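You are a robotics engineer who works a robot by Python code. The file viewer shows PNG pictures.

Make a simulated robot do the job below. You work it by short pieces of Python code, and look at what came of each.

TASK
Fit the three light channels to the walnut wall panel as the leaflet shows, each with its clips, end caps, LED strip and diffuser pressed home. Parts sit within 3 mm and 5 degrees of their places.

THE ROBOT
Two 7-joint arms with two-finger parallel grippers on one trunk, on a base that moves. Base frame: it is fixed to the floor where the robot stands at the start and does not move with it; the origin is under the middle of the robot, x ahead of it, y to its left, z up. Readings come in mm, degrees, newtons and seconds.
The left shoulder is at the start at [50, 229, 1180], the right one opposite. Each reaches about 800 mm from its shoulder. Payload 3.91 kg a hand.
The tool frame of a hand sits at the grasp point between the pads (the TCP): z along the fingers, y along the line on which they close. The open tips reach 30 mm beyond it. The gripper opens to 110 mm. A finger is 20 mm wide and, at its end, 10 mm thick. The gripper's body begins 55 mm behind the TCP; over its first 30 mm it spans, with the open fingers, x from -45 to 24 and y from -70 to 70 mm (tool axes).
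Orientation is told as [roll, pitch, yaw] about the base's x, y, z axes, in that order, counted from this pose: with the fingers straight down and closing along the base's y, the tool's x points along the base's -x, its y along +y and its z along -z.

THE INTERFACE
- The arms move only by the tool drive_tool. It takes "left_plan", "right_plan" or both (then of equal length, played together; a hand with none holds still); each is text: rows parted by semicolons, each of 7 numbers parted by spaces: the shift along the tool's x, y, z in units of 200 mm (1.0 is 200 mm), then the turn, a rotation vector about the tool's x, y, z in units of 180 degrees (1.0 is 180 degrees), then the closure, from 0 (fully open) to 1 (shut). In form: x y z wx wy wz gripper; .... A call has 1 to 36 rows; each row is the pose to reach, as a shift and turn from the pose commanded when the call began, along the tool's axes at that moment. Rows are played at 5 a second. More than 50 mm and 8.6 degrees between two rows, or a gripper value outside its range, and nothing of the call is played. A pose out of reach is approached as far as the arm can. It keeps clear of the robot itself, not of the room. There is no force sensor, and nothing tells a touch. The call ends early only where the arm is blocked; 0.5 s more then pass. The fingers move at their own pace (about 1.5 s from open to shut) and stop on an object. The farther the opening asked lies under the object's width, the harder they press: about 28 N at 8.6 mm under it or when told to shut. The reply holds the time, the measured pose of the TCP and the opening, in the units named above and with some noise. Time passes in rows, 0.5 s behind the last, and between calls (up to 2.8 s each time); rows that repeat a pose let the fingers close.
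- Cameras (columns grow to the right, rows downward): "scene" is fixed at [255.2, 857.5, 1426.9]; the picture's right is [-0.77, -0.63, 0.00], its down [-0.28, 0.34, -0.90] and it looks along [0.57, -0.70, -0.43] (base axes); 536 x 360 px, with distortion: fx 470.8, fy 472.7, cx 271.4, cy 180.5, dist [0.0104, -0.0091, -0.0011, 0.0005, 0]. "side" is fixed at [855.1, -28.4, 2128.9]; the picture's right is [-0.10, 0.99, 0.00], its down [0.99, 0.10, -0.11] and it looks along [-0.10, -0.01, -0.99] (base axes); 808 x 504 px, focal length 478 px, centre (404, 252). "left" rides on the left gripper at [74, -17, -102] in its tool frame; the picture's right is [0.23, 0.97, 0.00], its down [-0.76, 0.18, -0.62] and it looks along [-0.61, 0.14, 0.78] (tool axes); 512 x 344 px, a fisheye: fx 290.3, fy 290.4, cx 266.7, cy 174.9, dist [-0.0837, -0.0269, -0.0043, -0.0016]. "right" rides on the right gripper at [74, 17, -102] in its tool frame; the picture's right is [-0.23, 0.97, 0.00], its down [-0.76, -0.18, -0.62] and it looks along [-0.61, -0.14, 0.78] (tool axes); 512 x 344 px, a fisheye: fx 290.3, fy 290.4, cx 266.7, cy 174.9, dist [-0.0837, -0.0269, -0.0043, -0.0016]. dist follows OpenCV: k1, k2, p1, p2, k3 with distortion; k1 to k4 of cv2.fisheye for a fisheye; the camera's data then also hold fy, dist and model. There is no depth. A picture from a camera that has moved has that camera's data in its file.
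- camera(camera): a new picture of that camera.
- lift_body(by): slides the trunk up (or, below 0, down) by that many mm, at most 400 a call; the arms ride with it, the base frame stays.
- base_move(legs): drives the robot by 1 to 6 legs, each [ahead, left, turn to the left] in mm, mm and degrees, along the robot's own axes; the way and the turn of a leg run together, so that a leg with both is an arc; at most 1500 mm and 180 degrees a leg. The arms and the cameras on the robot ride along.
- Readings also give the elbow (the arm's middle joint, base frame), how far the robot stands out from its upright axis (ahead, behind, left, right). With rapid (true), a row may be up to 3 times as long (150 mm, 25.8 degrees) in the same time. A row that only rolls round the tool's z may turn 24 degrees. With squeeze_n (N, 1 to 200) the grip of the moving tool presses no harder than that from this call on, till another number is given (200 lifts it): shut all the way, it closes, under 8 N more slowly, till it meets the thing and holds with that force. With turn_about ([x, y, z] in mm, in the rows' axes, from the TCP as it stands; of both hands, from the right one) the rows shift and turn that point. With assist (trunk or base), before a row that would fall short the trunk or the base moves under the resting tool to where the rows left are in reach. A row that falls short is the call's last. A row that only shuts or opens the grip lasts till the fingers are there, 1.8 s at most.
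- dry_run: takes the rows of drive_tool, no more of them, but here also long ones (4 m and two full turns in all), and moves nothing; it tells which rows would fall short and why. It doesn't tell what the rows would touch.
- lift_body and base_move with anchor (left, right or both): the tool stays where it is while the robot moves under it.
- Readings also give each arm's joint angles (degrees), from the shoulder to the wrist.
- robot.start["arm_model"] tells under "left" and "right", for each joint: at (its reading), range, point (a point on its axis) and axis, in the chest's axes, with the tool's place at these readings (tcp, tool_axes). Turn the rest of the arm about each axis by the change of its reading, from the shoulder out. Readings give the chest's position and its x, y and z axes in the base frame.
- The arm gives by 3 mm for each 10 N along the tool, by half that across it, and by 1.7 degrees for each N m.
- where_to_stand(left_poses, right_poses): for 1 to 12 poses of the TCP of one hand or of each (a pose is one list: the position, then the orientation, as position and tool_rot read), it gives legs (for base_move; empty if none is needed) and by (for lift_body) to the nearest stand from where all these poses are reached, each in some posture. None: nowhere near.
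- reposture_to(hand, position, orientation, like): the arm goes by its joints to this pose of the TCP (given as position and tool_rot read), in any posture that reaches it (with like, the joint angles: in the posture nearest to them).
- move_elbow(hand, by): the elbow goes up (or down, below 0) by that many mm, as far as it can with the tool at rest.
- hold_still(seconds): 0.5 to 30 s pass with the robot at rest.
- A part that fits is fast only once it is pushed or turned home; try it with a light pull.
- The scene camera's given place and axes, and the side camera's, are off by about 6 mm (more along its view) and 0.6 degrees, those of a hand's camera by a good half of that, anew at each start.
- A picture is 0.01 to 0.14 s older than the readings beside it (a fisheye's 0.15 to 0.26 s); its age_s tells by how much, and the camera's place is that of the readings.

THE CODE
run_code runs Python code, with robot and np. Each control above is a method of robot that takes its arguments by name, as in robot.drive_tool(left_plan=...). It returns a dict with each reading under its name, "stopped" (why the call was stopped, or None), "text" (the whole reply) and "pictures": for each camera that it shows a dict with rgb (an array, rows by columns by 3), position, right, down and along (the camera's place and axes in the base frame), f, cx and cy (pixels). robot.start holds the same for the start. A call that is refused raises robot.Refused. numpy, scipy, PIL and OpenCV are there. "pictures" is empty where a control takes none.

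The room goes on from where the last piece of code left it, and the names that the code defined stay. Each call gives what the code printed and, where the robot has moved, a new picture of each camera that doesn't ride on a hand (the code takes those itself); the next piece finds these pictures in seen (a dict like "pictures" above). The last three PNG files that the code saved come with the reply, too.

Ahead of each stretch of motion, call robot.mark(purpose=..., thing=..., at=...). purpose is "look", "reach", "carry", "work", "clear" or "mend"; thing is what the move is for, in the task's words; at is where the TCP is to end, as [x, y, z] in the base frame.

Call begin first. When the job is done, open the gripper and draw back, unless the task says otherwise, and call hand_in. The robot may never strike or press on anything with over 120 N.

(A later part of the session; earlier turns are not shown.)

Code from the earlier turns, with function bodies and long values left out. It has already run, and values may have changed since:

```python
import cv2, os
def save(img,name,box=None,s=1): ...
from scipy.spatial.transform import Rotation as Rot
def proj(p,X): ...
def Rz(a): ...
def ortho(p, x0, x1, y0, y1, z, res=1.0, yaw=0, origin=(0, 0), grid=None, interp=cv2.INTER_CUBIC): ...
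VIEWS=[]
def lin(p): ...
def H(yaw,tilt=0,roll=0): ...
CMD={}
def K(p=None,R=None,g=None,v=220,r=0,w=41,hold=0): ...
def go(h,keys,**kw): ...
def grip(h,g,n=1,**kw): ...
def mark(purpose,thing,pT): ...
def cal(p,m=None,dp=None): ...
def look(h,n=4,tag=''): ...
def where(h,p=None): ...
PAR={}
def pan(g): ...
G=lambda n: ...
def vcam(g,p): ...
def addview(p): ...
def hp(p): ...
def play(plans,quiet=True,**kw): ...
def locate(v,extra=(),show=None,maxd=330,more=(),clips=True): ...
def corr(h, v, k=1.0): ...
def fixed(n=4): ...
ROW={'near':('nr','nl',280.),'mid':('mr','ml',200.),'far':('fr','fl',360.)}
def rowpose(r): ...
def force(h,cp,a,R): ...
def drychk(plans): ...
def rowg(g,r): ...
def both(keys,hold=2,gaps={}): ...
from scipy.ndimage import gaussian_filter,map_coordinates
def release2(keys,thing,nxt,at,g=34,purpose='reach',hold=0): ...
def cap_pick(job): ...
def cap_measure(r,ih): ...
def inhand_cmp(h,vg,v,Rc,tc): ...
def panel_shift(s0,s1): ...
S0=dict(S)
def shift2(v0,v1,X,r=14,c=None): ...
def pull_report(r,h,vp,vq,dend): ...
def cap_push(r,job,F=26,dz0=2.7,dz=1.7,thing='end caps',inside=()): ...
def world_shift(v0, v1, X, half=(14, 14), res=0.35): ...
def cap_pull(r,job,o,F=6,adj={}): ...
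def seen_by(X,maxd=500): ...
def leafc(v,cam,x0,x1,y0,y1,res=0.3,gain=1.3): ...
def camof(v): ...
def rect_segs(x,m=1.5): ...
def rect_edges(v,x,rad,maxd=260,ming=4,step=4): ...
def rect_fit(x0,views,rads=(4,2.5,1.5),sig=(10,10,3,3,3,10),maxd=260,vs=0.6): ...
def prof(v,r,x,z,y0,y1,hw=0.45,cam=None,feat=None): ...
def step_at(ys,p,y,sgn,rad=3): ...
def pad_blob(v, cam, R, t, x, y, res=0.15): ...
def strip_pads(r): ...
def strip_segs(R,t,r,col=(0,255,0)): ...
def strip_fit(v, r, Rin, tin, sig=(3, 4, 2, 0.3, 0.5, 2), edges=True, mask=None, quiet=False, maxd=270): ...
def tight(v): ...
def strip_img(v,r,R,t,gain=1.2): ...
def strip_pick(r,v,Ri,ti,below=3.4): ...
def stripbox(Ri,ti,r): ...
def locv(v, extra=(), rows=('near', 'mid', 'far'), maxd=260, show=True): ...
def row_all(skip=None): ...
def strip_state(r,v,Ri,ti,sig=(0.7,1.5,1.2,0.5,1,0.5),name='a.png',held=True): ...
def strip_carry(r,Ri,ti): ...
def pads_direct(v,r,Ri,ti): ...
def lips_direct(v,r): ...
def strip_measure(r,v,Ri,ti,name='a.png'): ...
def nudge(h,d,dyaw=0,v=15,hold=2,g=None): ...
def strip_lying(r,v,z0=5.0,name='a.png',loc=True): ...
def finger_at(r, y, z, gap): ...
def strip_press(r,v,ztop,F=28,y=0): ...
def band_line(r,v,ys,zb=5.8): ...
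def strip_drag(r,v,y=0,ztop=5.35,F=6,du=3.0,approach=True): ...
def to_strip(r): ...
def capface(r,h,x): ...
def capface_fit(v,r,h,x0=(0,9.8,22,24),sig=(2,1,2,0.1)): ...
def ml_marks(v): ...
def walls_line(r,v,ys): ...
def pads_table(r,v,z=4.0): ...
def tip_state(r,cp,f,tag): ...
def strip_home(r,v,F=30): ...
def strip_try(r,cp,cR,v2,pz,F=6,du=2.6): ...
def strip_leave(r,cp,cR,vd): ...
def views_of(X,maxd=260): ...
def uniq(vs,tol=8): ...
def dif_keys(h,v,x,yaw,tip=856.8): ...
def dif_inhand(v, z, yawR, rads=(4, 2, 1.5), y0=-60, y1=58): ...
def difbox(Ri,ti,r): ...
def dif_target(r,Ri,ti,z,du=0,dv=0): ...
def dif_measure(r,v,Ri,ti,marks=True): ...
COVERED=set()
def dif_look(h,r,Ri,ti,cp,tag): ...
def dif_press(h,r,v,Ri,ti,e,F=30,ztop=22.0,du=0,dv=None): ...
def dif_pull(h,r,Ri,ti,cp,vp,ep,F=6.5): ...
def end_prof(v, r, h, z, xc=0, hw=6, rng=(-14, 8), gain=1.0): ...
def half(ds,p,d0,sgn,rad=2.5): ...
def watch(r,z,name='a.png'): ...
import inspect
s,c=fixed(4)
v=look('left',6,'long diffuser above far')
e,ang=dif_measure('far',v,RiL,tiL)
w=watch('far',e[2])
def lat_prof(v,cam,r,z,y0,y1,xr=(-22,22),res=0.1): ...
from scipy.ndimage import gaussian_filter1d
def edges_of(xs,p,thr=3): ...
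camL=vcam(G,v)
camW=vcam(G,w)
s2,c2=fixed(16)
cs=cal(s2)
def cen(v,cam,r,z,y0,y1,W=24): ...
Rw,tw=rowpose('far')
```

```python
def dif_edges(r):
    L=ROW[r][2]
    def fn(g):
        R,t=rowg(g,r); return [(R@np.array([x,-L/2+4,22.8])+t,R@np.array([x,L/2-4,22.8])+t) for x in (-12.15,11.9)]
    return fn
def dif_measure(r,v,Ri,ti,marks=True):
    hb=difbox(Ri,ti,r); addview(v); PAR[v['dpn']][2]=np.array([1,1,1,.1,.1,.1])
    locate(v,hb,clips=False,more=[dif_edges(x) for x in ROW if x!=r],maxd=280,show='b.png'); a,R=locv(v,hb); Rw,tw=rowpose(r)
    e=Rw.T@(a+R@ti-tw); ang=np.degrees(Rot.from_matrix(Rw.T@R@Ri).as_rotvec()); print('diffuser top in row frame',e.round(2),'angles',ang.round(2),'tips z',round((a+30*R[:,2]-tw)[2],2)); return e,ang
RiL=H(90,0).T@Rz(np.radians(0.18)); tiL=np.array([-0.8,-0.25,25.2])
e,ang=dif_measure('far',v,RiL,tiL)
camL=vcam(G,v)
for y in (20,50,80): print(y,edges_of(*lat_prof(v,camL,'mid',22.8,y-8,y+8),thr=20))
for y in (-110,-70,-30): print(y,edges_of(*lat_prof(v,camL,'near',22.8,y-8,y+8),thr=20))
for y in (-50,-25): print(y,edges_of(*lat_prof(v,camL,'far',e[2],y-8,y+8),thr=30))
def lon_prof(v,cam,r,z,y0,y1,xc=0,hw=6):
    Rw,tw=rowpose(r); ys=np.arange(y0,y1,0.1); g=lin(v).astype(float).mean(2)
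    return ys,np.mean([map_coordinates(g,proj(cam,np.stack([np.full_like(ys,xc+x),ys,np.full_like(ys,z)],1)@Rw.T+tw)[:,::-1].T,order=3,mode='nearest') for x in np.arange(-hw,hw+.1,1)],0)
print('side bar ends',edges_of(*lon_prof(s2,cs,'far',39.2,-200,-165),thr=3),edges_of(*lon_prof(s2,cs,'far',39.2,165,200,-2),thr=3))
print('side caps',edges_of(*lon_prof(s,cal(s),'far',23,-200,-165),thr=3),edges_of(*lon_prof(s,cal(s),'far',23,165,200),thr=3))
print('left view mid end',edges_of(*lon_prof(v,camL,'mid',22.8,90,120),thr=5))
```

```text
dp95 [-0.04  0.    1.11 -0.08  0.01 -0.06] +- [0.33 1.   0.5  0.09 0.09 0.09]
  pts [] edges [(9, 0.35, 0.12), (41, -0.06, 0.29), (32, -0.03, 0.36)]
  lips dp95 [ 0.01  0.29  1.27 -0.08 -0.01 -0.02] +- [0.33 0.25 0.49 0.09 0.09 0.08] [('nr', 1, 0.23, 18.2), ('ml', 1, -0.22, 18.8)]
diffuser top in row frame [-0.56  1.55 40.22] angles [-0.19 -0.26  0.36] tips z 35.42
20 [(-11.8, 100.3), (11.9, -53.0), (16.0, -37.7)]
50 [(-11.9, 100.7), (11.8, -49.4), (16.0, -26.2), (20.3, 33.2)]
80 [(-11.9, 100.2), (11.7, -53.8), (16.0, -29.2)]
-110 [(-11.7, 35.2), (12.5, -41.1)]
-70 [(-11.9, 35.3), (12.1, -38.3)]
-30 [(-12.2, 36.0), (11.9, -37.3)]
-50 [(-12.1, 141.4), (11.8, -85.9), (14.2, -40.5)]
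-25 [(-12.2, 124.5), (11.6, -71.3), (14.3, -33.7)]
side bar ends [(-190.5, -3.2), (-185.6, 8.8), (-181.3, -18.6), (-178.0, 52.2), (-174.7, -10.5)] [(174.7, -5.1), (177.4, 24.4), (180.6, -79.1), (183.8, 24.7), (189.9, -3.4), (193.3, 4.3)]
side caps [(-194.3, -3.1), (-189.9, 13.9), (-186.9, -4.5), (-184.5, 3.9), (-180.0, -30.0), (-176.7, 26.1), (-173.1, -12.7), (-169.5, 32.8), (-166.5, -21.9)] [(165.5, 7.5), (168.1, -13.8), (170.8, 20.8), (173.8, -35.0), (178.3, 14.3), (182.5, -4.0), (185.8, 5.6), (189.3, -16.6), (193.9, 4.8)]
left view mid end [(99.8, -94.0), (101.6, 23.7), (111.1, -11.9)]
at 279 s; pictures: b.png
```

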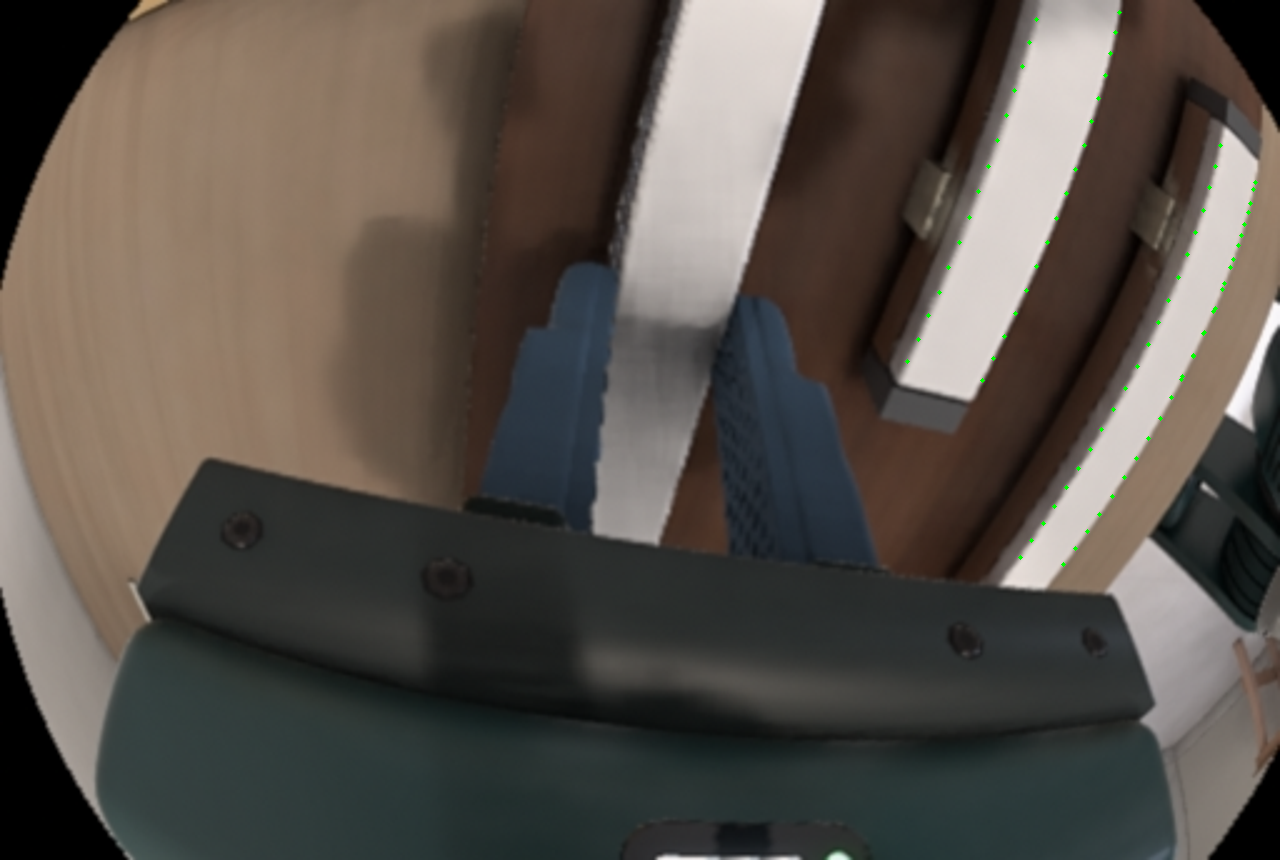

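```python
cp,cR=corr('left',v)
p1,R=dif_target('far',RiL,tiL,36.0,0.95,-0.1); p2,_=dif_target('far',RiL,tiL,28.6,0.95,-0.1)
go('left',[K(cp(p1),cR(R),v=12,r=0.8),K(cp(p2),None,v=18,hold=3)])
v2=look('left',6,'long diffuser between caps'); where('left',v2)
xi=dif_inhand(v2,tiL[2],90)
e2,ang2=dif_measure('far',v2,RiL,tiL); print('force',force('left',cp,*hp(v2)).round(1))
w=watch('far',e2[2]-0.5); camW=vcam(G,w)
for y in (-165,-140,-115): print(y,edges_of(*lat_prof(w,camW,'far',e2[2]-0.5,y-8,y+8),thr=12))
s3,c3=fixed(16)
for y in (-160,70,100,130,160): print('far',y,cen(s3,cs,'far',e2[2],y-14,y+14))
print('side bar ends',edges_of(*lon_prof(s3,cs,'far',28,-200,-165),thr=8),edges_of(*lon_prof(s3,cs,'far',28,165,200),thr=8))
Rw,tw=rowpose('far')
save(np.vstack([ortho(dict(cs,flt=q['flt']),-30,30,-210,210,tw[2]+z,0.3,yaw=np.arctan2(Rw[1,0],Rw[0,0]),origin=tw[:2],grid=20) for q,z in ((s,14),(s3,e2[2]))]),'c.png')
```

```text
left at [ 835.22 -263.87  930.9 ] [89.03  0.3   0.12] | minus cmd [ 0.56  0.74 -0.47] [ 0.03 -0.1  -0.02] gap 23.0 q [  80.  -13.  -88.   64. -101.   89.  -31.] elbow [ 667.  -14. 1126.] chest z 1182.8 t 280.9
long diffuser between caps dx,yaw,W [ 0.52  0.15 24.18] [28, 51] 0.13
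dp96 [-0.1   0.    1.08 -0.06  0.03 -0.05] +- [0.36 1.   0.5  0.09 0.09 0.09]
  pts [] edges [(35, 0.01, 0.25), (34, -0.03, 0.3)]
  lips dp96 [-0.04  0.3   1.22 -0.07  0.01 -0.02] +- [0.35 0.25 0.49 0.09 0.09 0.08] [('nr', 1, 0.16, 18.4), ('ml', 1, -0.16, 18.4)]
diffuser top in row frame [ 1.99 -0.76 27.86] angles [ 0.23  0.13 -0.21] tips z 23.06
force [-7.3  5.1  2.5]
bar end 0.94 cap back -10.58
-165 [(-14.2, 34.9), (11.7, -54.7)]
-140 [(-13.8, 30.7), (-12.2, 33.3), (11.7, -54.3)]
-115 [(-12.6, 29.1), (12.3, -46.8)]
far -160 (np.float64(0.78), np.float64(24.98))
far 70 (np.float64(0.38), np.float64(25.15))
far 100 (np.float64(0.95), np.float64(24.95))
far 130 (np.float64(0.98), np.float64(23.39))
far 160 (np.float64(0.6), np.float64(25.02))
side bar ends [(-188.6, 12.9), (-181.8, -9.8), (-178.4, 62.8), (-175.0, -25.6)] [(175.3, 20.4), (178.5, -67.2), (181.8, 20.7), (189.1, -10.7)]
at 281 s; pictures: scene, side, b.png, a.png, c.png
```

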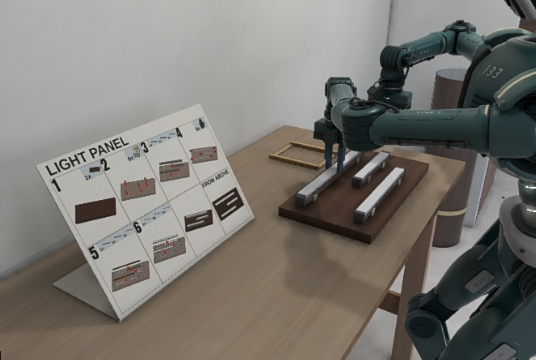

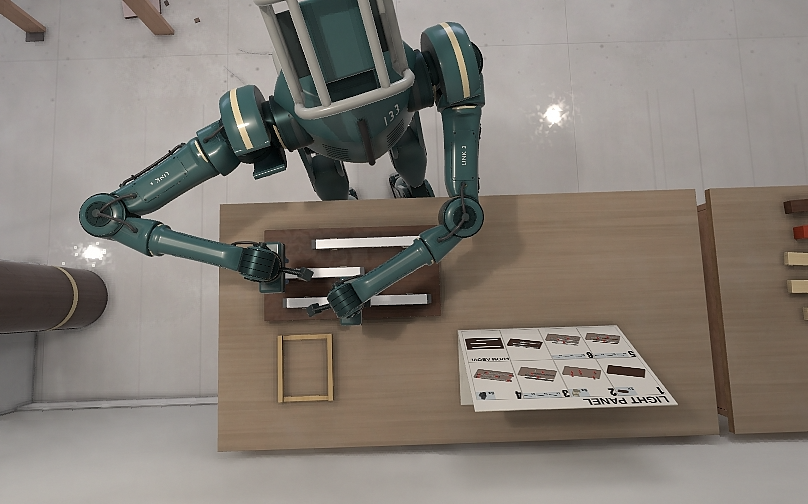

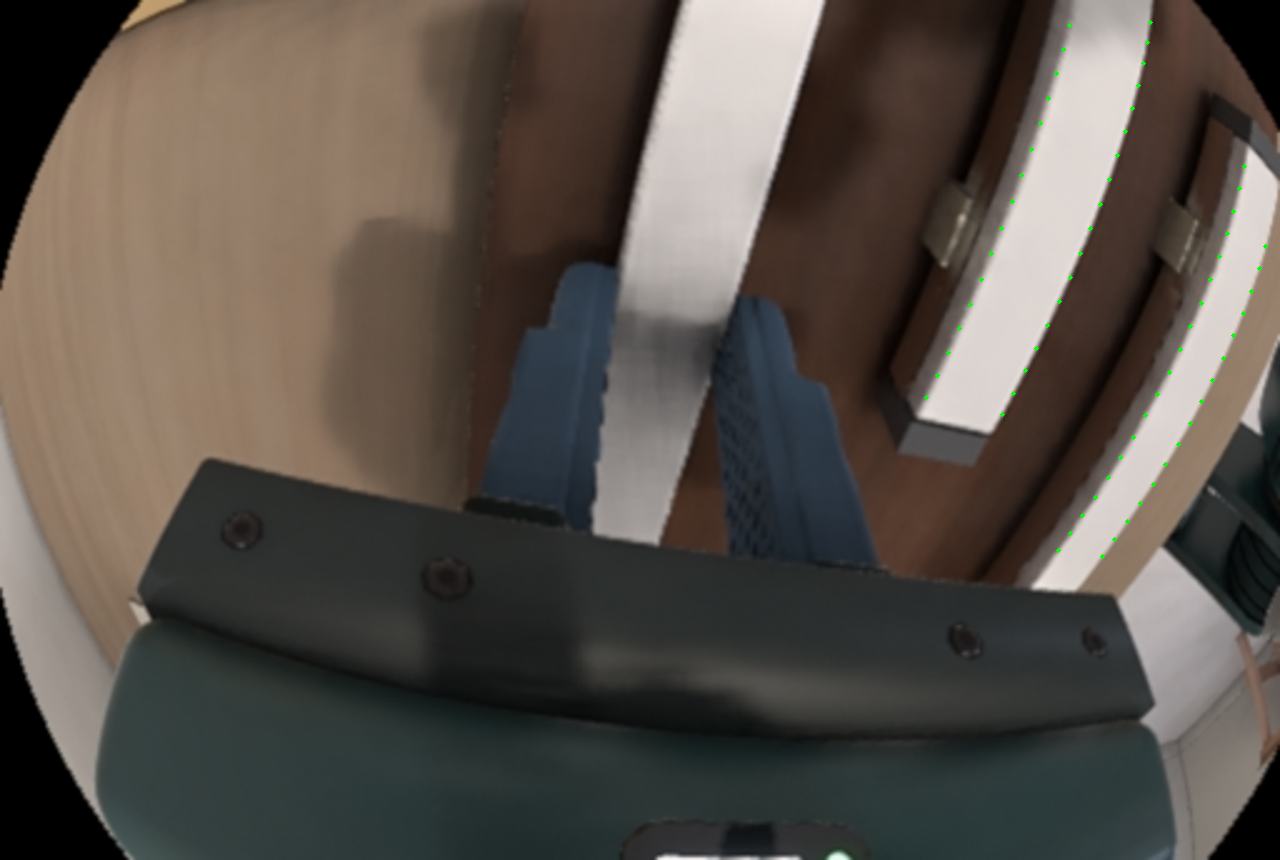

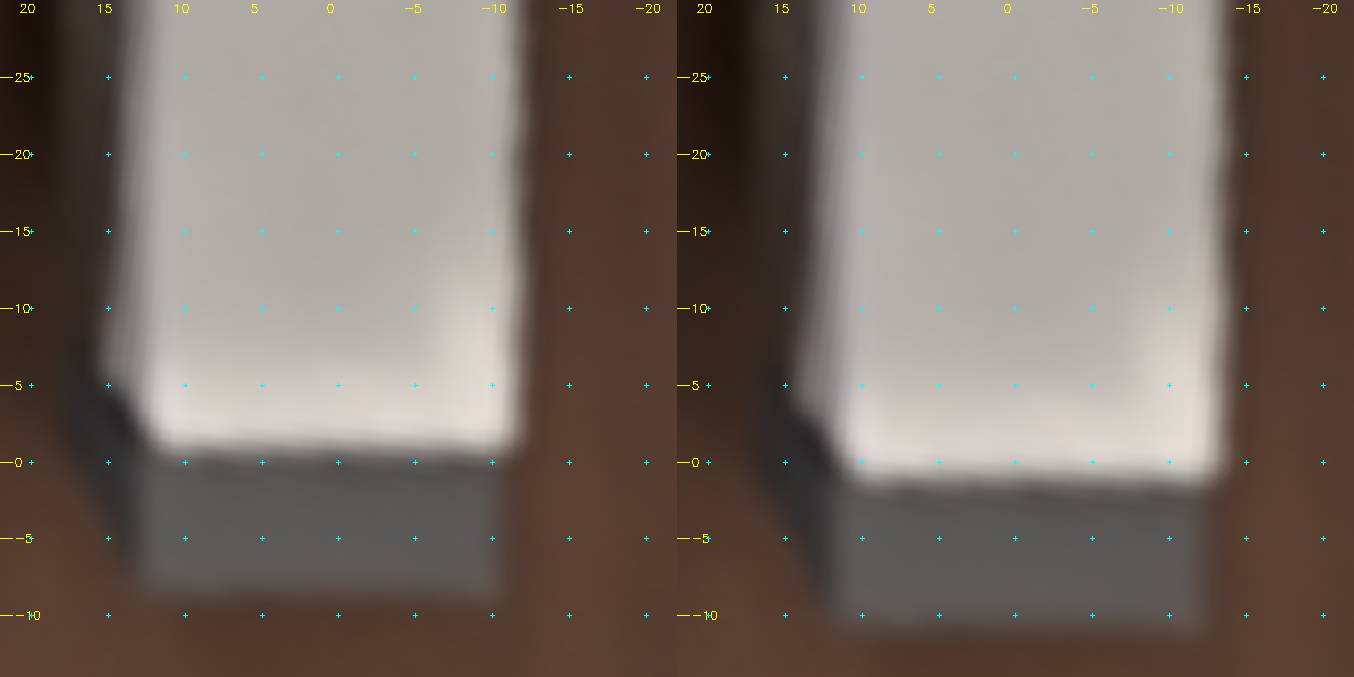

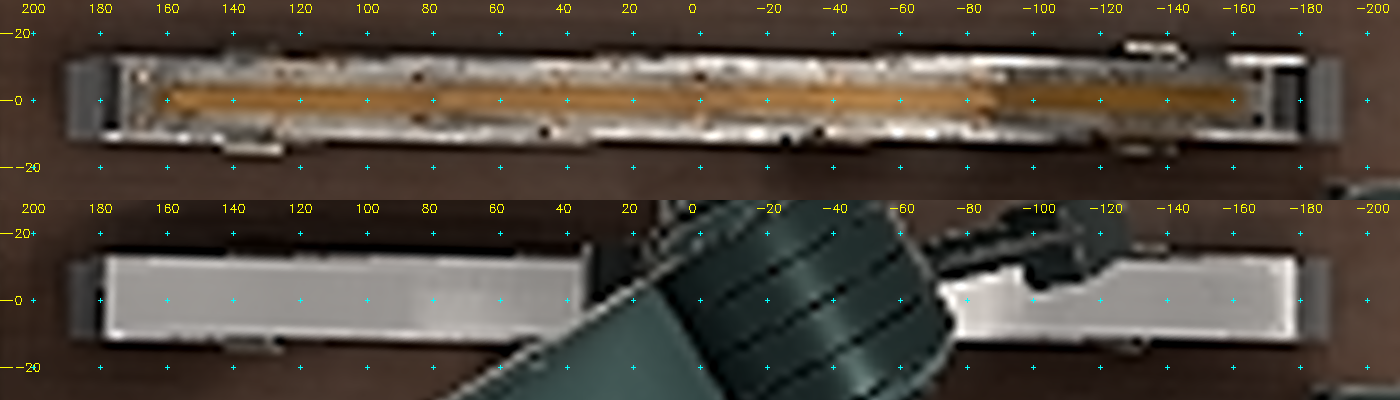

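```python
RiL2=RiL@Rz(np.radians(0.08))
cp,cR,vp,ep=dif_press('left','far',v2,RiL2,tiL,e2,F=32,ztop=22.8,du=1.4)
w=watch('far',23.0); camW=vcam(G,w)
for y in (-165,-140,-115): print(y,edges_of(*lat_prof(w,camW,'far',22.8,y-8,y+8),thr=12))
xi=dif_inhand(vp,tiL[2],90)
s4,c4=fixed(16)
for y in (-160,70,100,130,160): print('far',y,cen(s4,cs,'far',23,y-14,y+14))
save(np.vstack([cv2.resize(np.clip(q['flt'][115:235,280:420],0,255).astype(np.uint8),None,fx=5,fy=5,interpolation=cv2.INTER_CUBIC) for q in (c3,c4)]),'c.png')
```

```text
pressed top [ 1.22 -0.19 24.34] angles [ 0.03 -0.3   0.04] force [  1.9  -3.8 -37.1] gap 23.0 dp [0.57 0.84 1.08]
bar end 0.52 cap back -10.6
-165 [(-13.1, 37.9), (12.8, -57.8)]
-140 [(-17.6, 13.8), (-13.2, 29.5), (-11.2, 29.0), (12.8, -55.9)]
-115 [(-11.3, 23.9), (13.4, -42.8)]
far diffuser pressed dx,yaw,W [ 0.48  0.07 24.13] [28, 51] 0.21
far -160 (np.float64(0.35), np.float64(24.33))
far 70 (np.float64(0.27), np.float64(25.16))
far 100 (np.float64(0.31), np.float64(23.85))
far 130 (np.float64(0.7), np.float64(23.4))
far 160 (np.float64(0.37), np.float64(25.18))
at 282 s; pictures: scene, side, b.png, a.png, c.png
```

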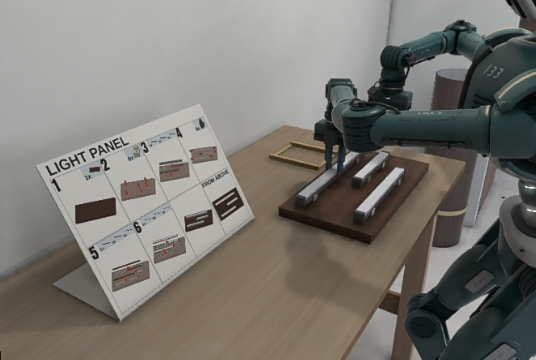

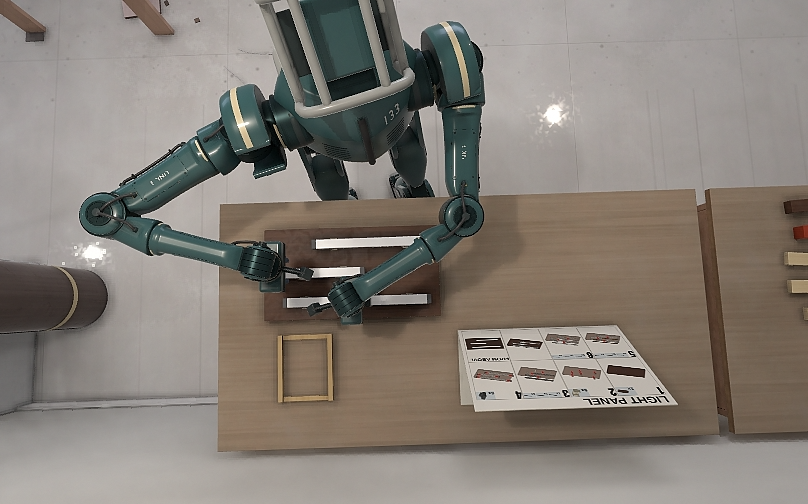

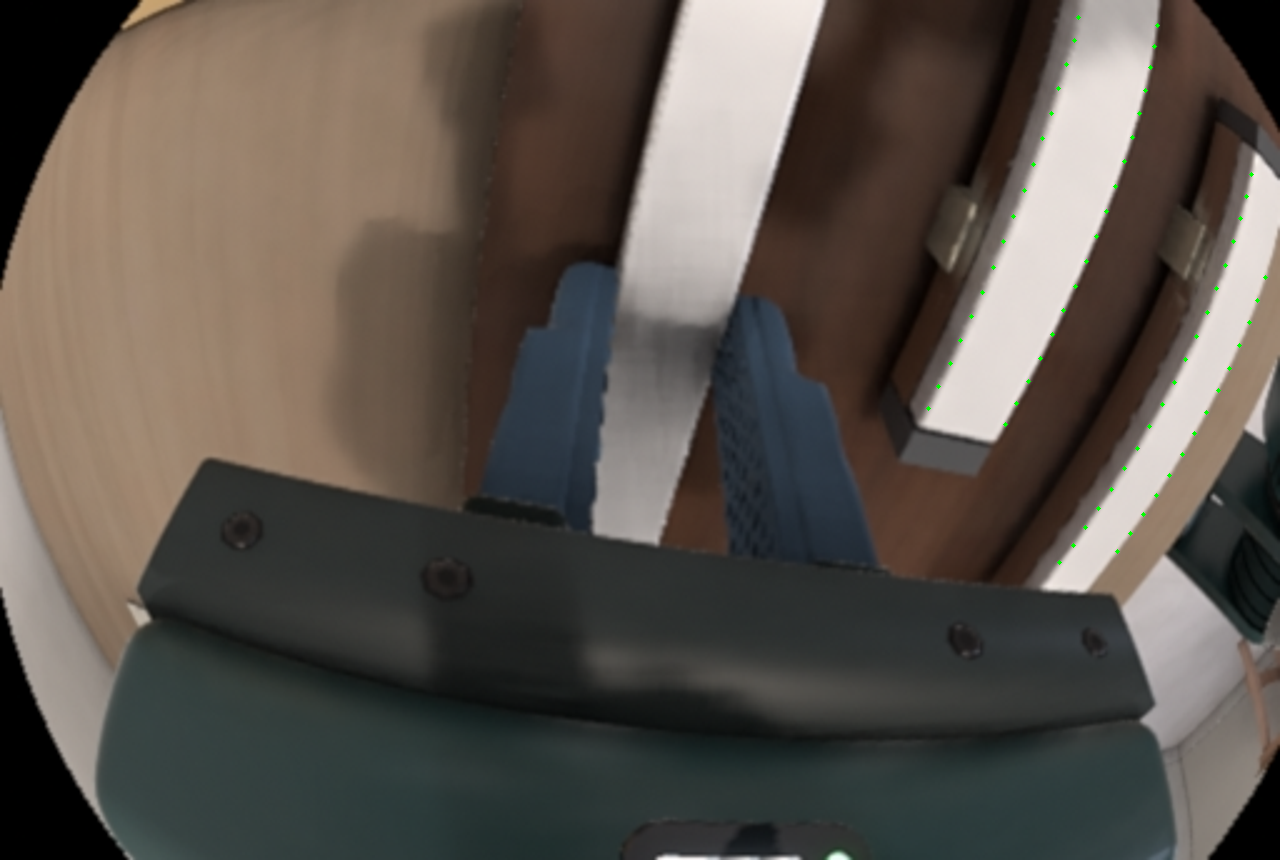

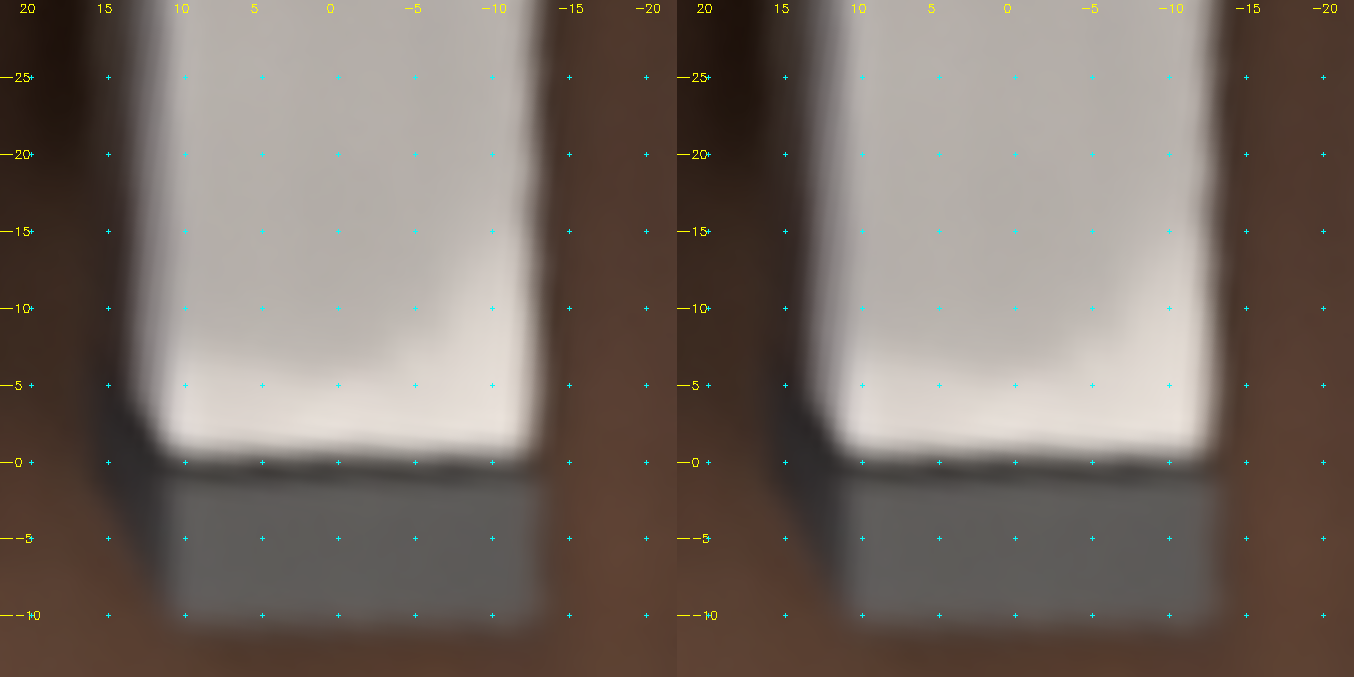

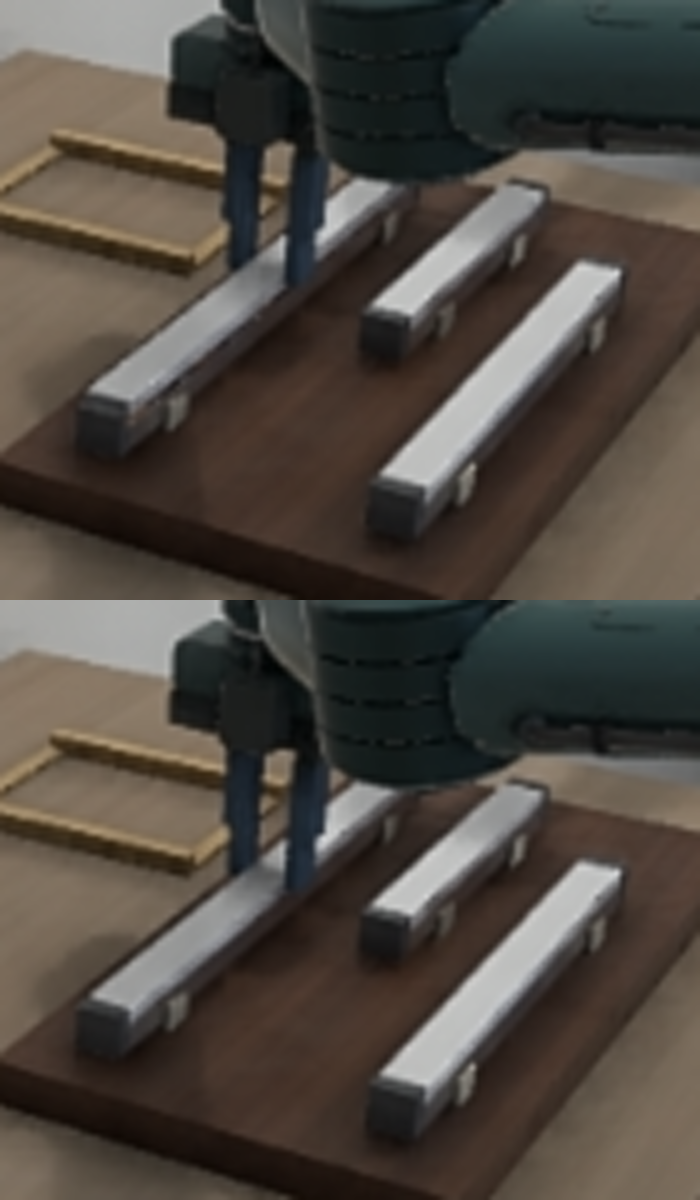

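```python
wp=w
vq,eq=dif_pull('left','far',RiL2,tiL,cp,vp,ep)
w=watch('far',23.0); camW=vcam(G,w)
for y in (-165,-140,-115): print(y,edges_of(*lat_prof(w,camW,'far',22.8,y-8,y+8),thr=12))
xi=dif_inhand(vq,tiL[2],90)
s5,c5=fixed(16)
save(np.vstack([cv2.resize(np.clip(q['flt'][115:235,280:420],0,255).astype(np.uint8),None,fx=5,fy=5,interpolation=cv2.INTER_CUBIC) for q in (c4,c5)]),'c.png')
```

```text
pulled top [ 1.25 -0.4  24.44] angles [ 0.04 -0.25  0.  ] force [-0.4  1.5  6.2] gap 23.0 dp [ 0.45 -0.07  1.14]
rise [ 0.03 -0.22  0.1 ]
bar end 0.63 cap back -10.54
-165 [(-14.0, 33.8), (-12.2, 32.1), (11.9, -56.3)]
-140 [(-14.0, 31.1), (-12.4, 31.0), (11.9, -56.5)]
-115 [(-12.3, 31.6), (12.5, -39.2)]
far diffuser pulled dx,yaw,W [ 0.48  0.06 24.12] [28, 51] 0.24
at 283 s; pictures: scene, side, b.png, a.png, c.png
```

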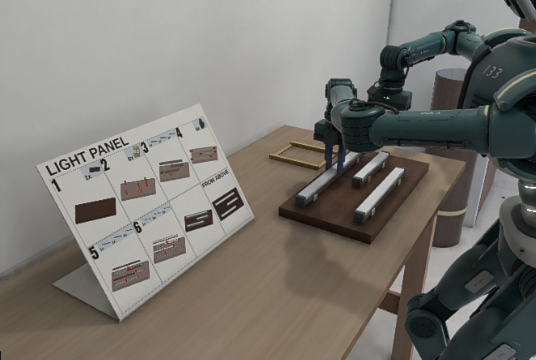

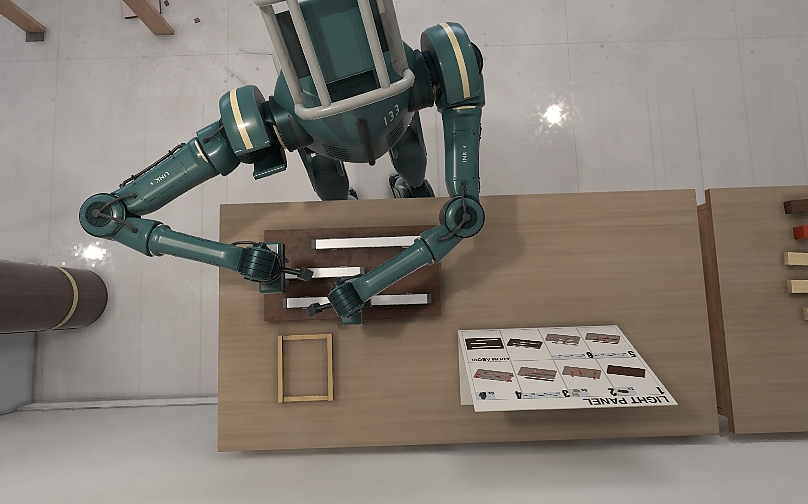

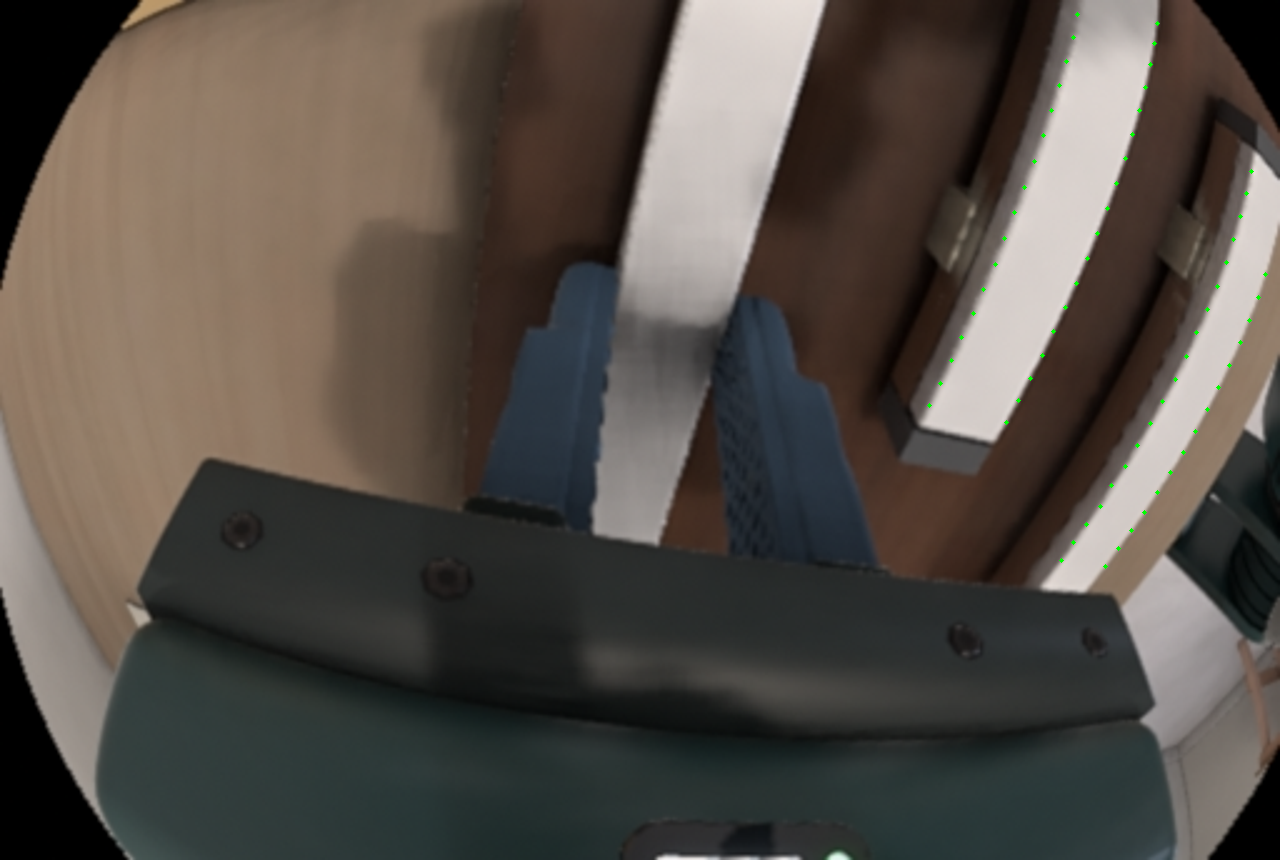

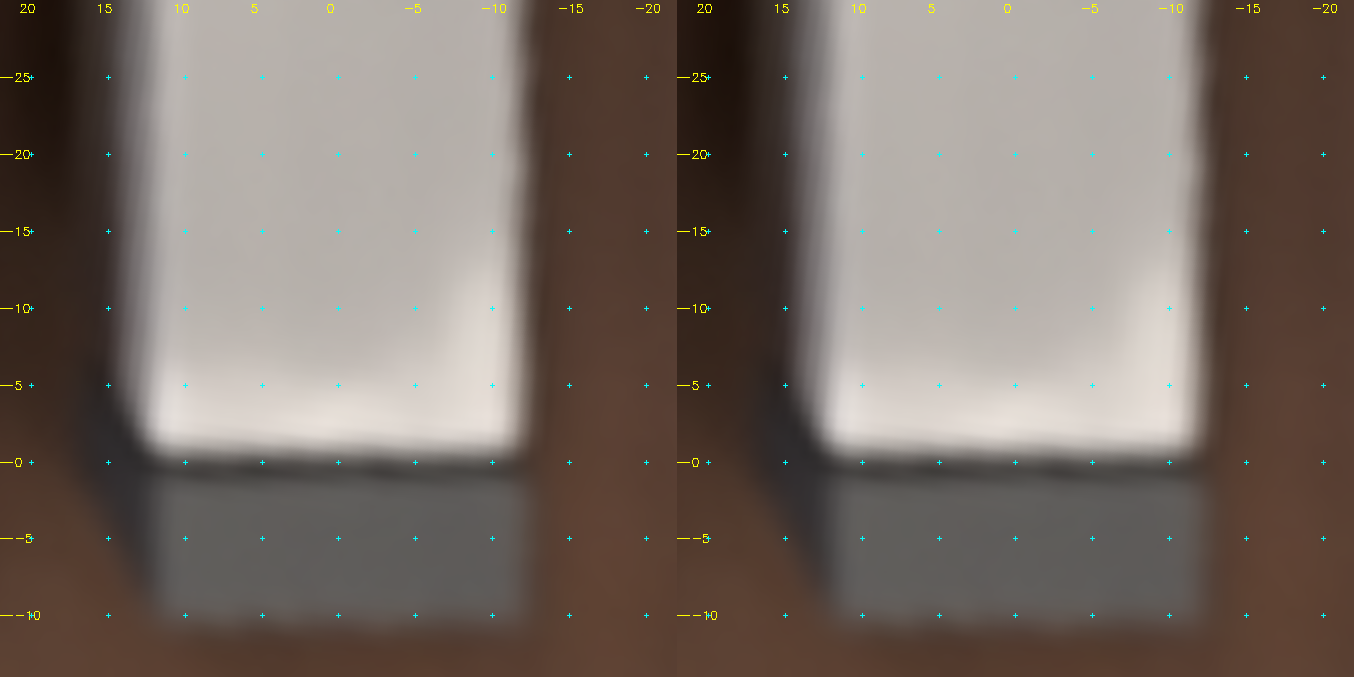

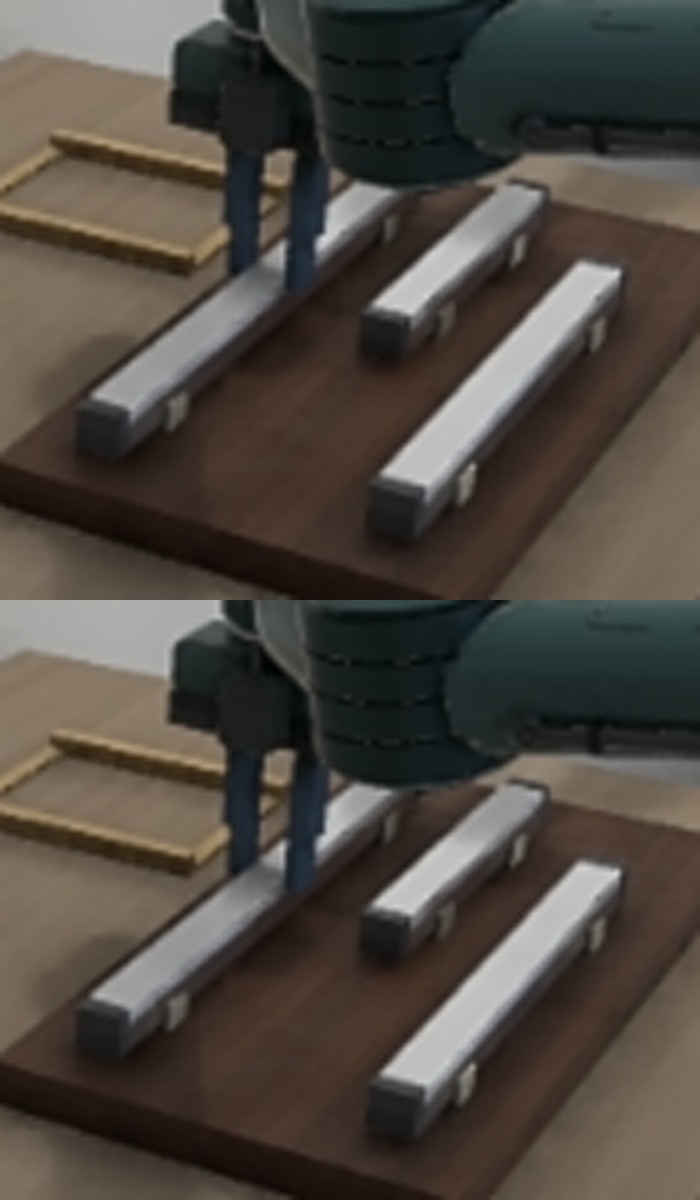

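```python
COVERED.add('far')
pL=CMD['left'][0]; pR=CMD['right'][0]
endL=np.array([700,70,1040.]); endR=np.array([690,-590,1040.])
keys={'left':[K(pL+[0,0,55],None,g=44,v=120,r=30),K(endL,H(80,0),g=110,v=230)],
      'right':[K(endR,None,g=110,v=120)]}
pl=both(keys,hold=1,gaps={'left':34}); drychk(pl); print({h:len(o) for h,o in pl.items()})
mark('clear','diffuser',endL); grip('left',34); play(pl)
where('left'); where('right')
sF,cF=fixed(16); cs=cal(sF)
Rw,tw=rowpose('mid'); yw=np.arctan2(Rw[1,0],Rw[0,0]); Rp,tp=pan(G)
save(ortho(dict(cs,flt=sF['flt']),-135,135,-245,245,902,0.35,yaw=yw,origin=tp[:2]),'a.png')
save(cv2.resize(np.clip(cF['flt'][115:250,265:450],0,255).astype(np.uint8),None,fx=6,fy=6,interpolation=cv2.INTER_CUBIC),'c.png')
```

```text
{'left': 13, 'right': 13}
left at [ 698.15   70.89 1040.43] [80.01 -0.2   0.01] | minus cmd [-1.85  0.89  0.43] [-0.19  0.05  0.01] gap 108.3 q [ 84.  54. -74. 118. -87. 102. -52.] elbow [ 485.  275. 1168.] chest z 1182.0 t 286.7
right at [ 688.36 -590.45 1037.32] [-90.54  -0.11   0.22] | minus cmd [-1.64 -0.45 -2.68] [ 0.1  -0.22  0.06] gap 109.9 q [104. 118. -88. 140. -83. 104. -51.] elbow [ 450. -760. 1154.] chest z 1182.0 t 286.7
at 287 s; pictures: scene, side, a.png, c.png
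```

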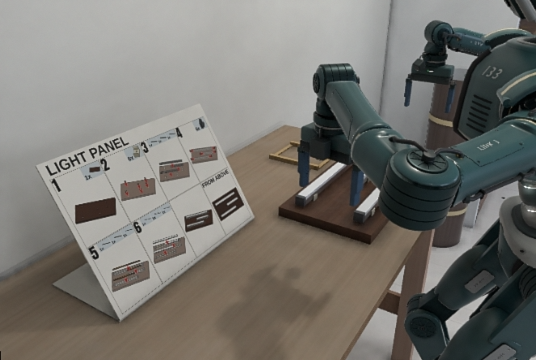

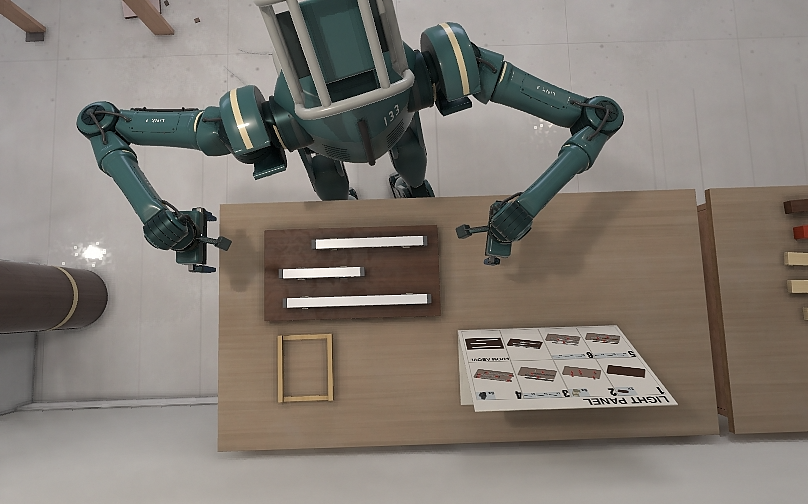

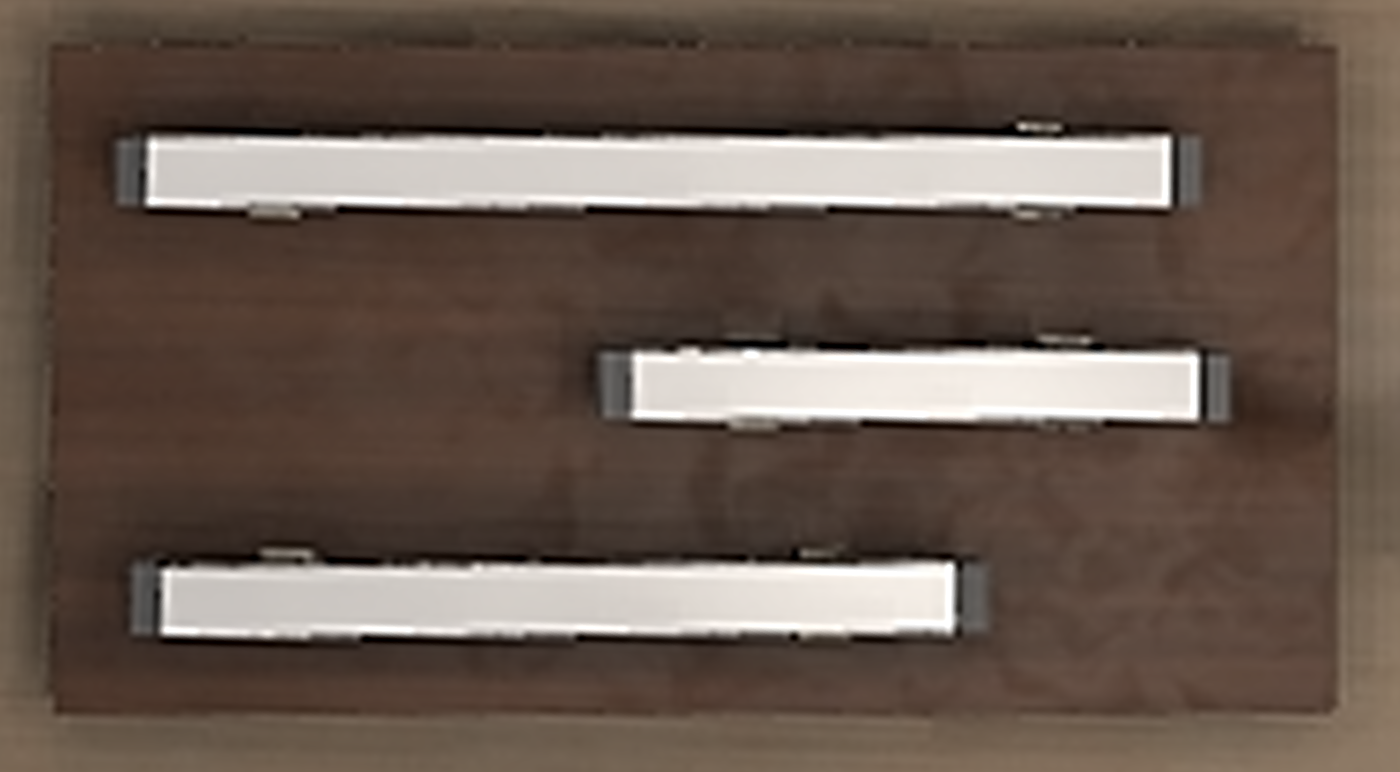

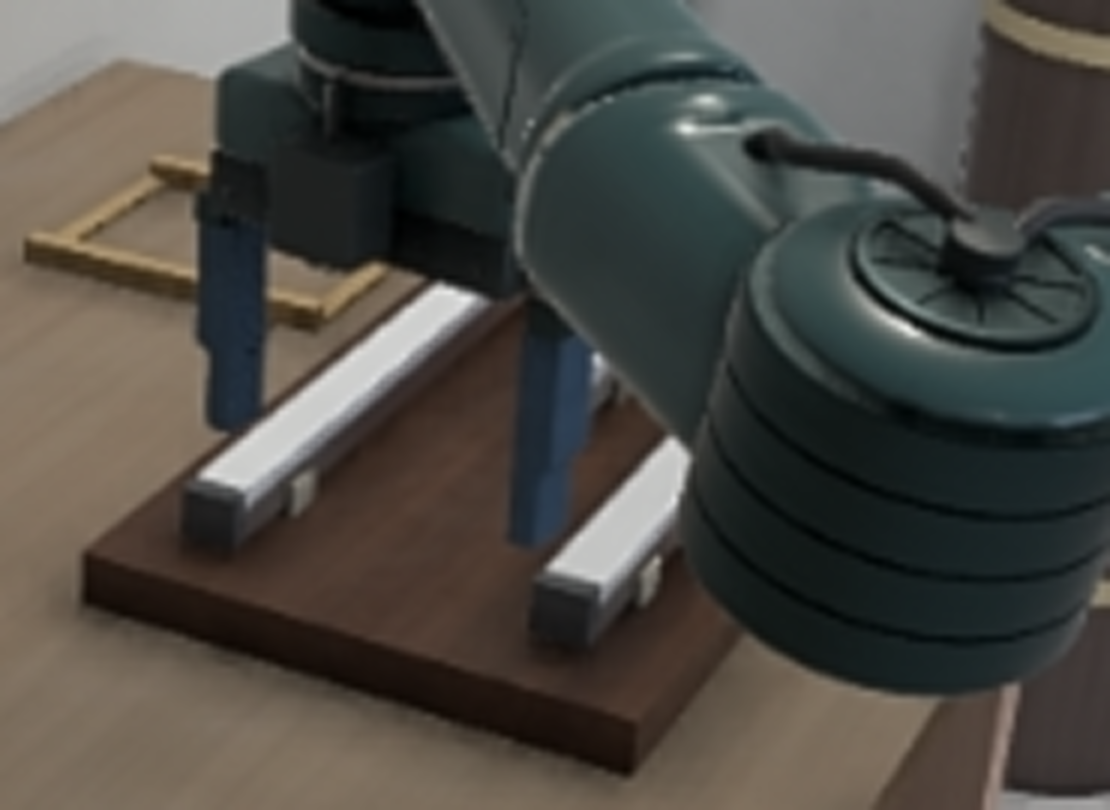

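```python
for r in ROW:
    L=ROW[r][2]
    lat=[cen(sF,cs,r,22.8,y-20,y+20)[0] for y in (-L/2+30,0,L/2-30)]
    print(r,'L',L,'lateral',np.round(lat,1),'right end',edges_of(*lon_prof(sF,cs,r,23,-L/2-16,-L/2+4),thr=7),'left end',edges_of(*lon_prof(sF,cs,r,23,L/2-4,L/2+16),thr=7))
try: print(panel_shift(S0,sF))
except Exception as ex: print(ex)
A=np.clip(S0['flt'] if 'flt' in S0 else S0['rgb'],0,255).astype(np.uint8); B=np.clip(sF['flt'],0,255).astype(np.uint8)
save(np.vstack([A,B]),'a.png')
vh=[q for q in VIEWS if q['tag']=='long diffuser hover'][0]
save(cv2.resize(np.clip(vh['flt'][0:180,80:190],0,255).astype(np.uint8),None,fx=5,fy=5,interpolation=cv2.INTER_CUBIC),'b.png')
```

```text
near L 280.0 lateral [ 0.8  0.8 -0.1] right end [(-149.6, 8.3), (-141.7, -24.4), (-138.4, 85.5)] left end [(138.9, -76.5), (142.1, 25.3), (149.5, -20.0)]
mid L 200.0 lateral [0.1 0.  0.3] right end [(-109.7, 22.3), (-104.9, 11.7), (-102.2, -49.3), (-99.1, 107.5)] left end [(99.0, -67.5), (102.3, 15.2), (109.8, -18.5)]
far L 360.0 lateral [0.1 0.2 0.2] right end [(-190.0, 14.8), (-185.2, 10.7), (-182.6, -45.3), (-179.5, 103.9), (-176.6, -28.8)] left end [(178.7, -79.2), (181.9, 25.1), (189.3, -17.4)]
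[('near-left', [-11.22, -0.84]), ('far-left', [-0.35, -0.38]), ('near-right', [-0.23, 0.34]), ('far-right', [-0.59, -0.35]), ('leaflet', [-0.12, 0.23])]
None
at 287 s; pictures: a.png, b.png
```

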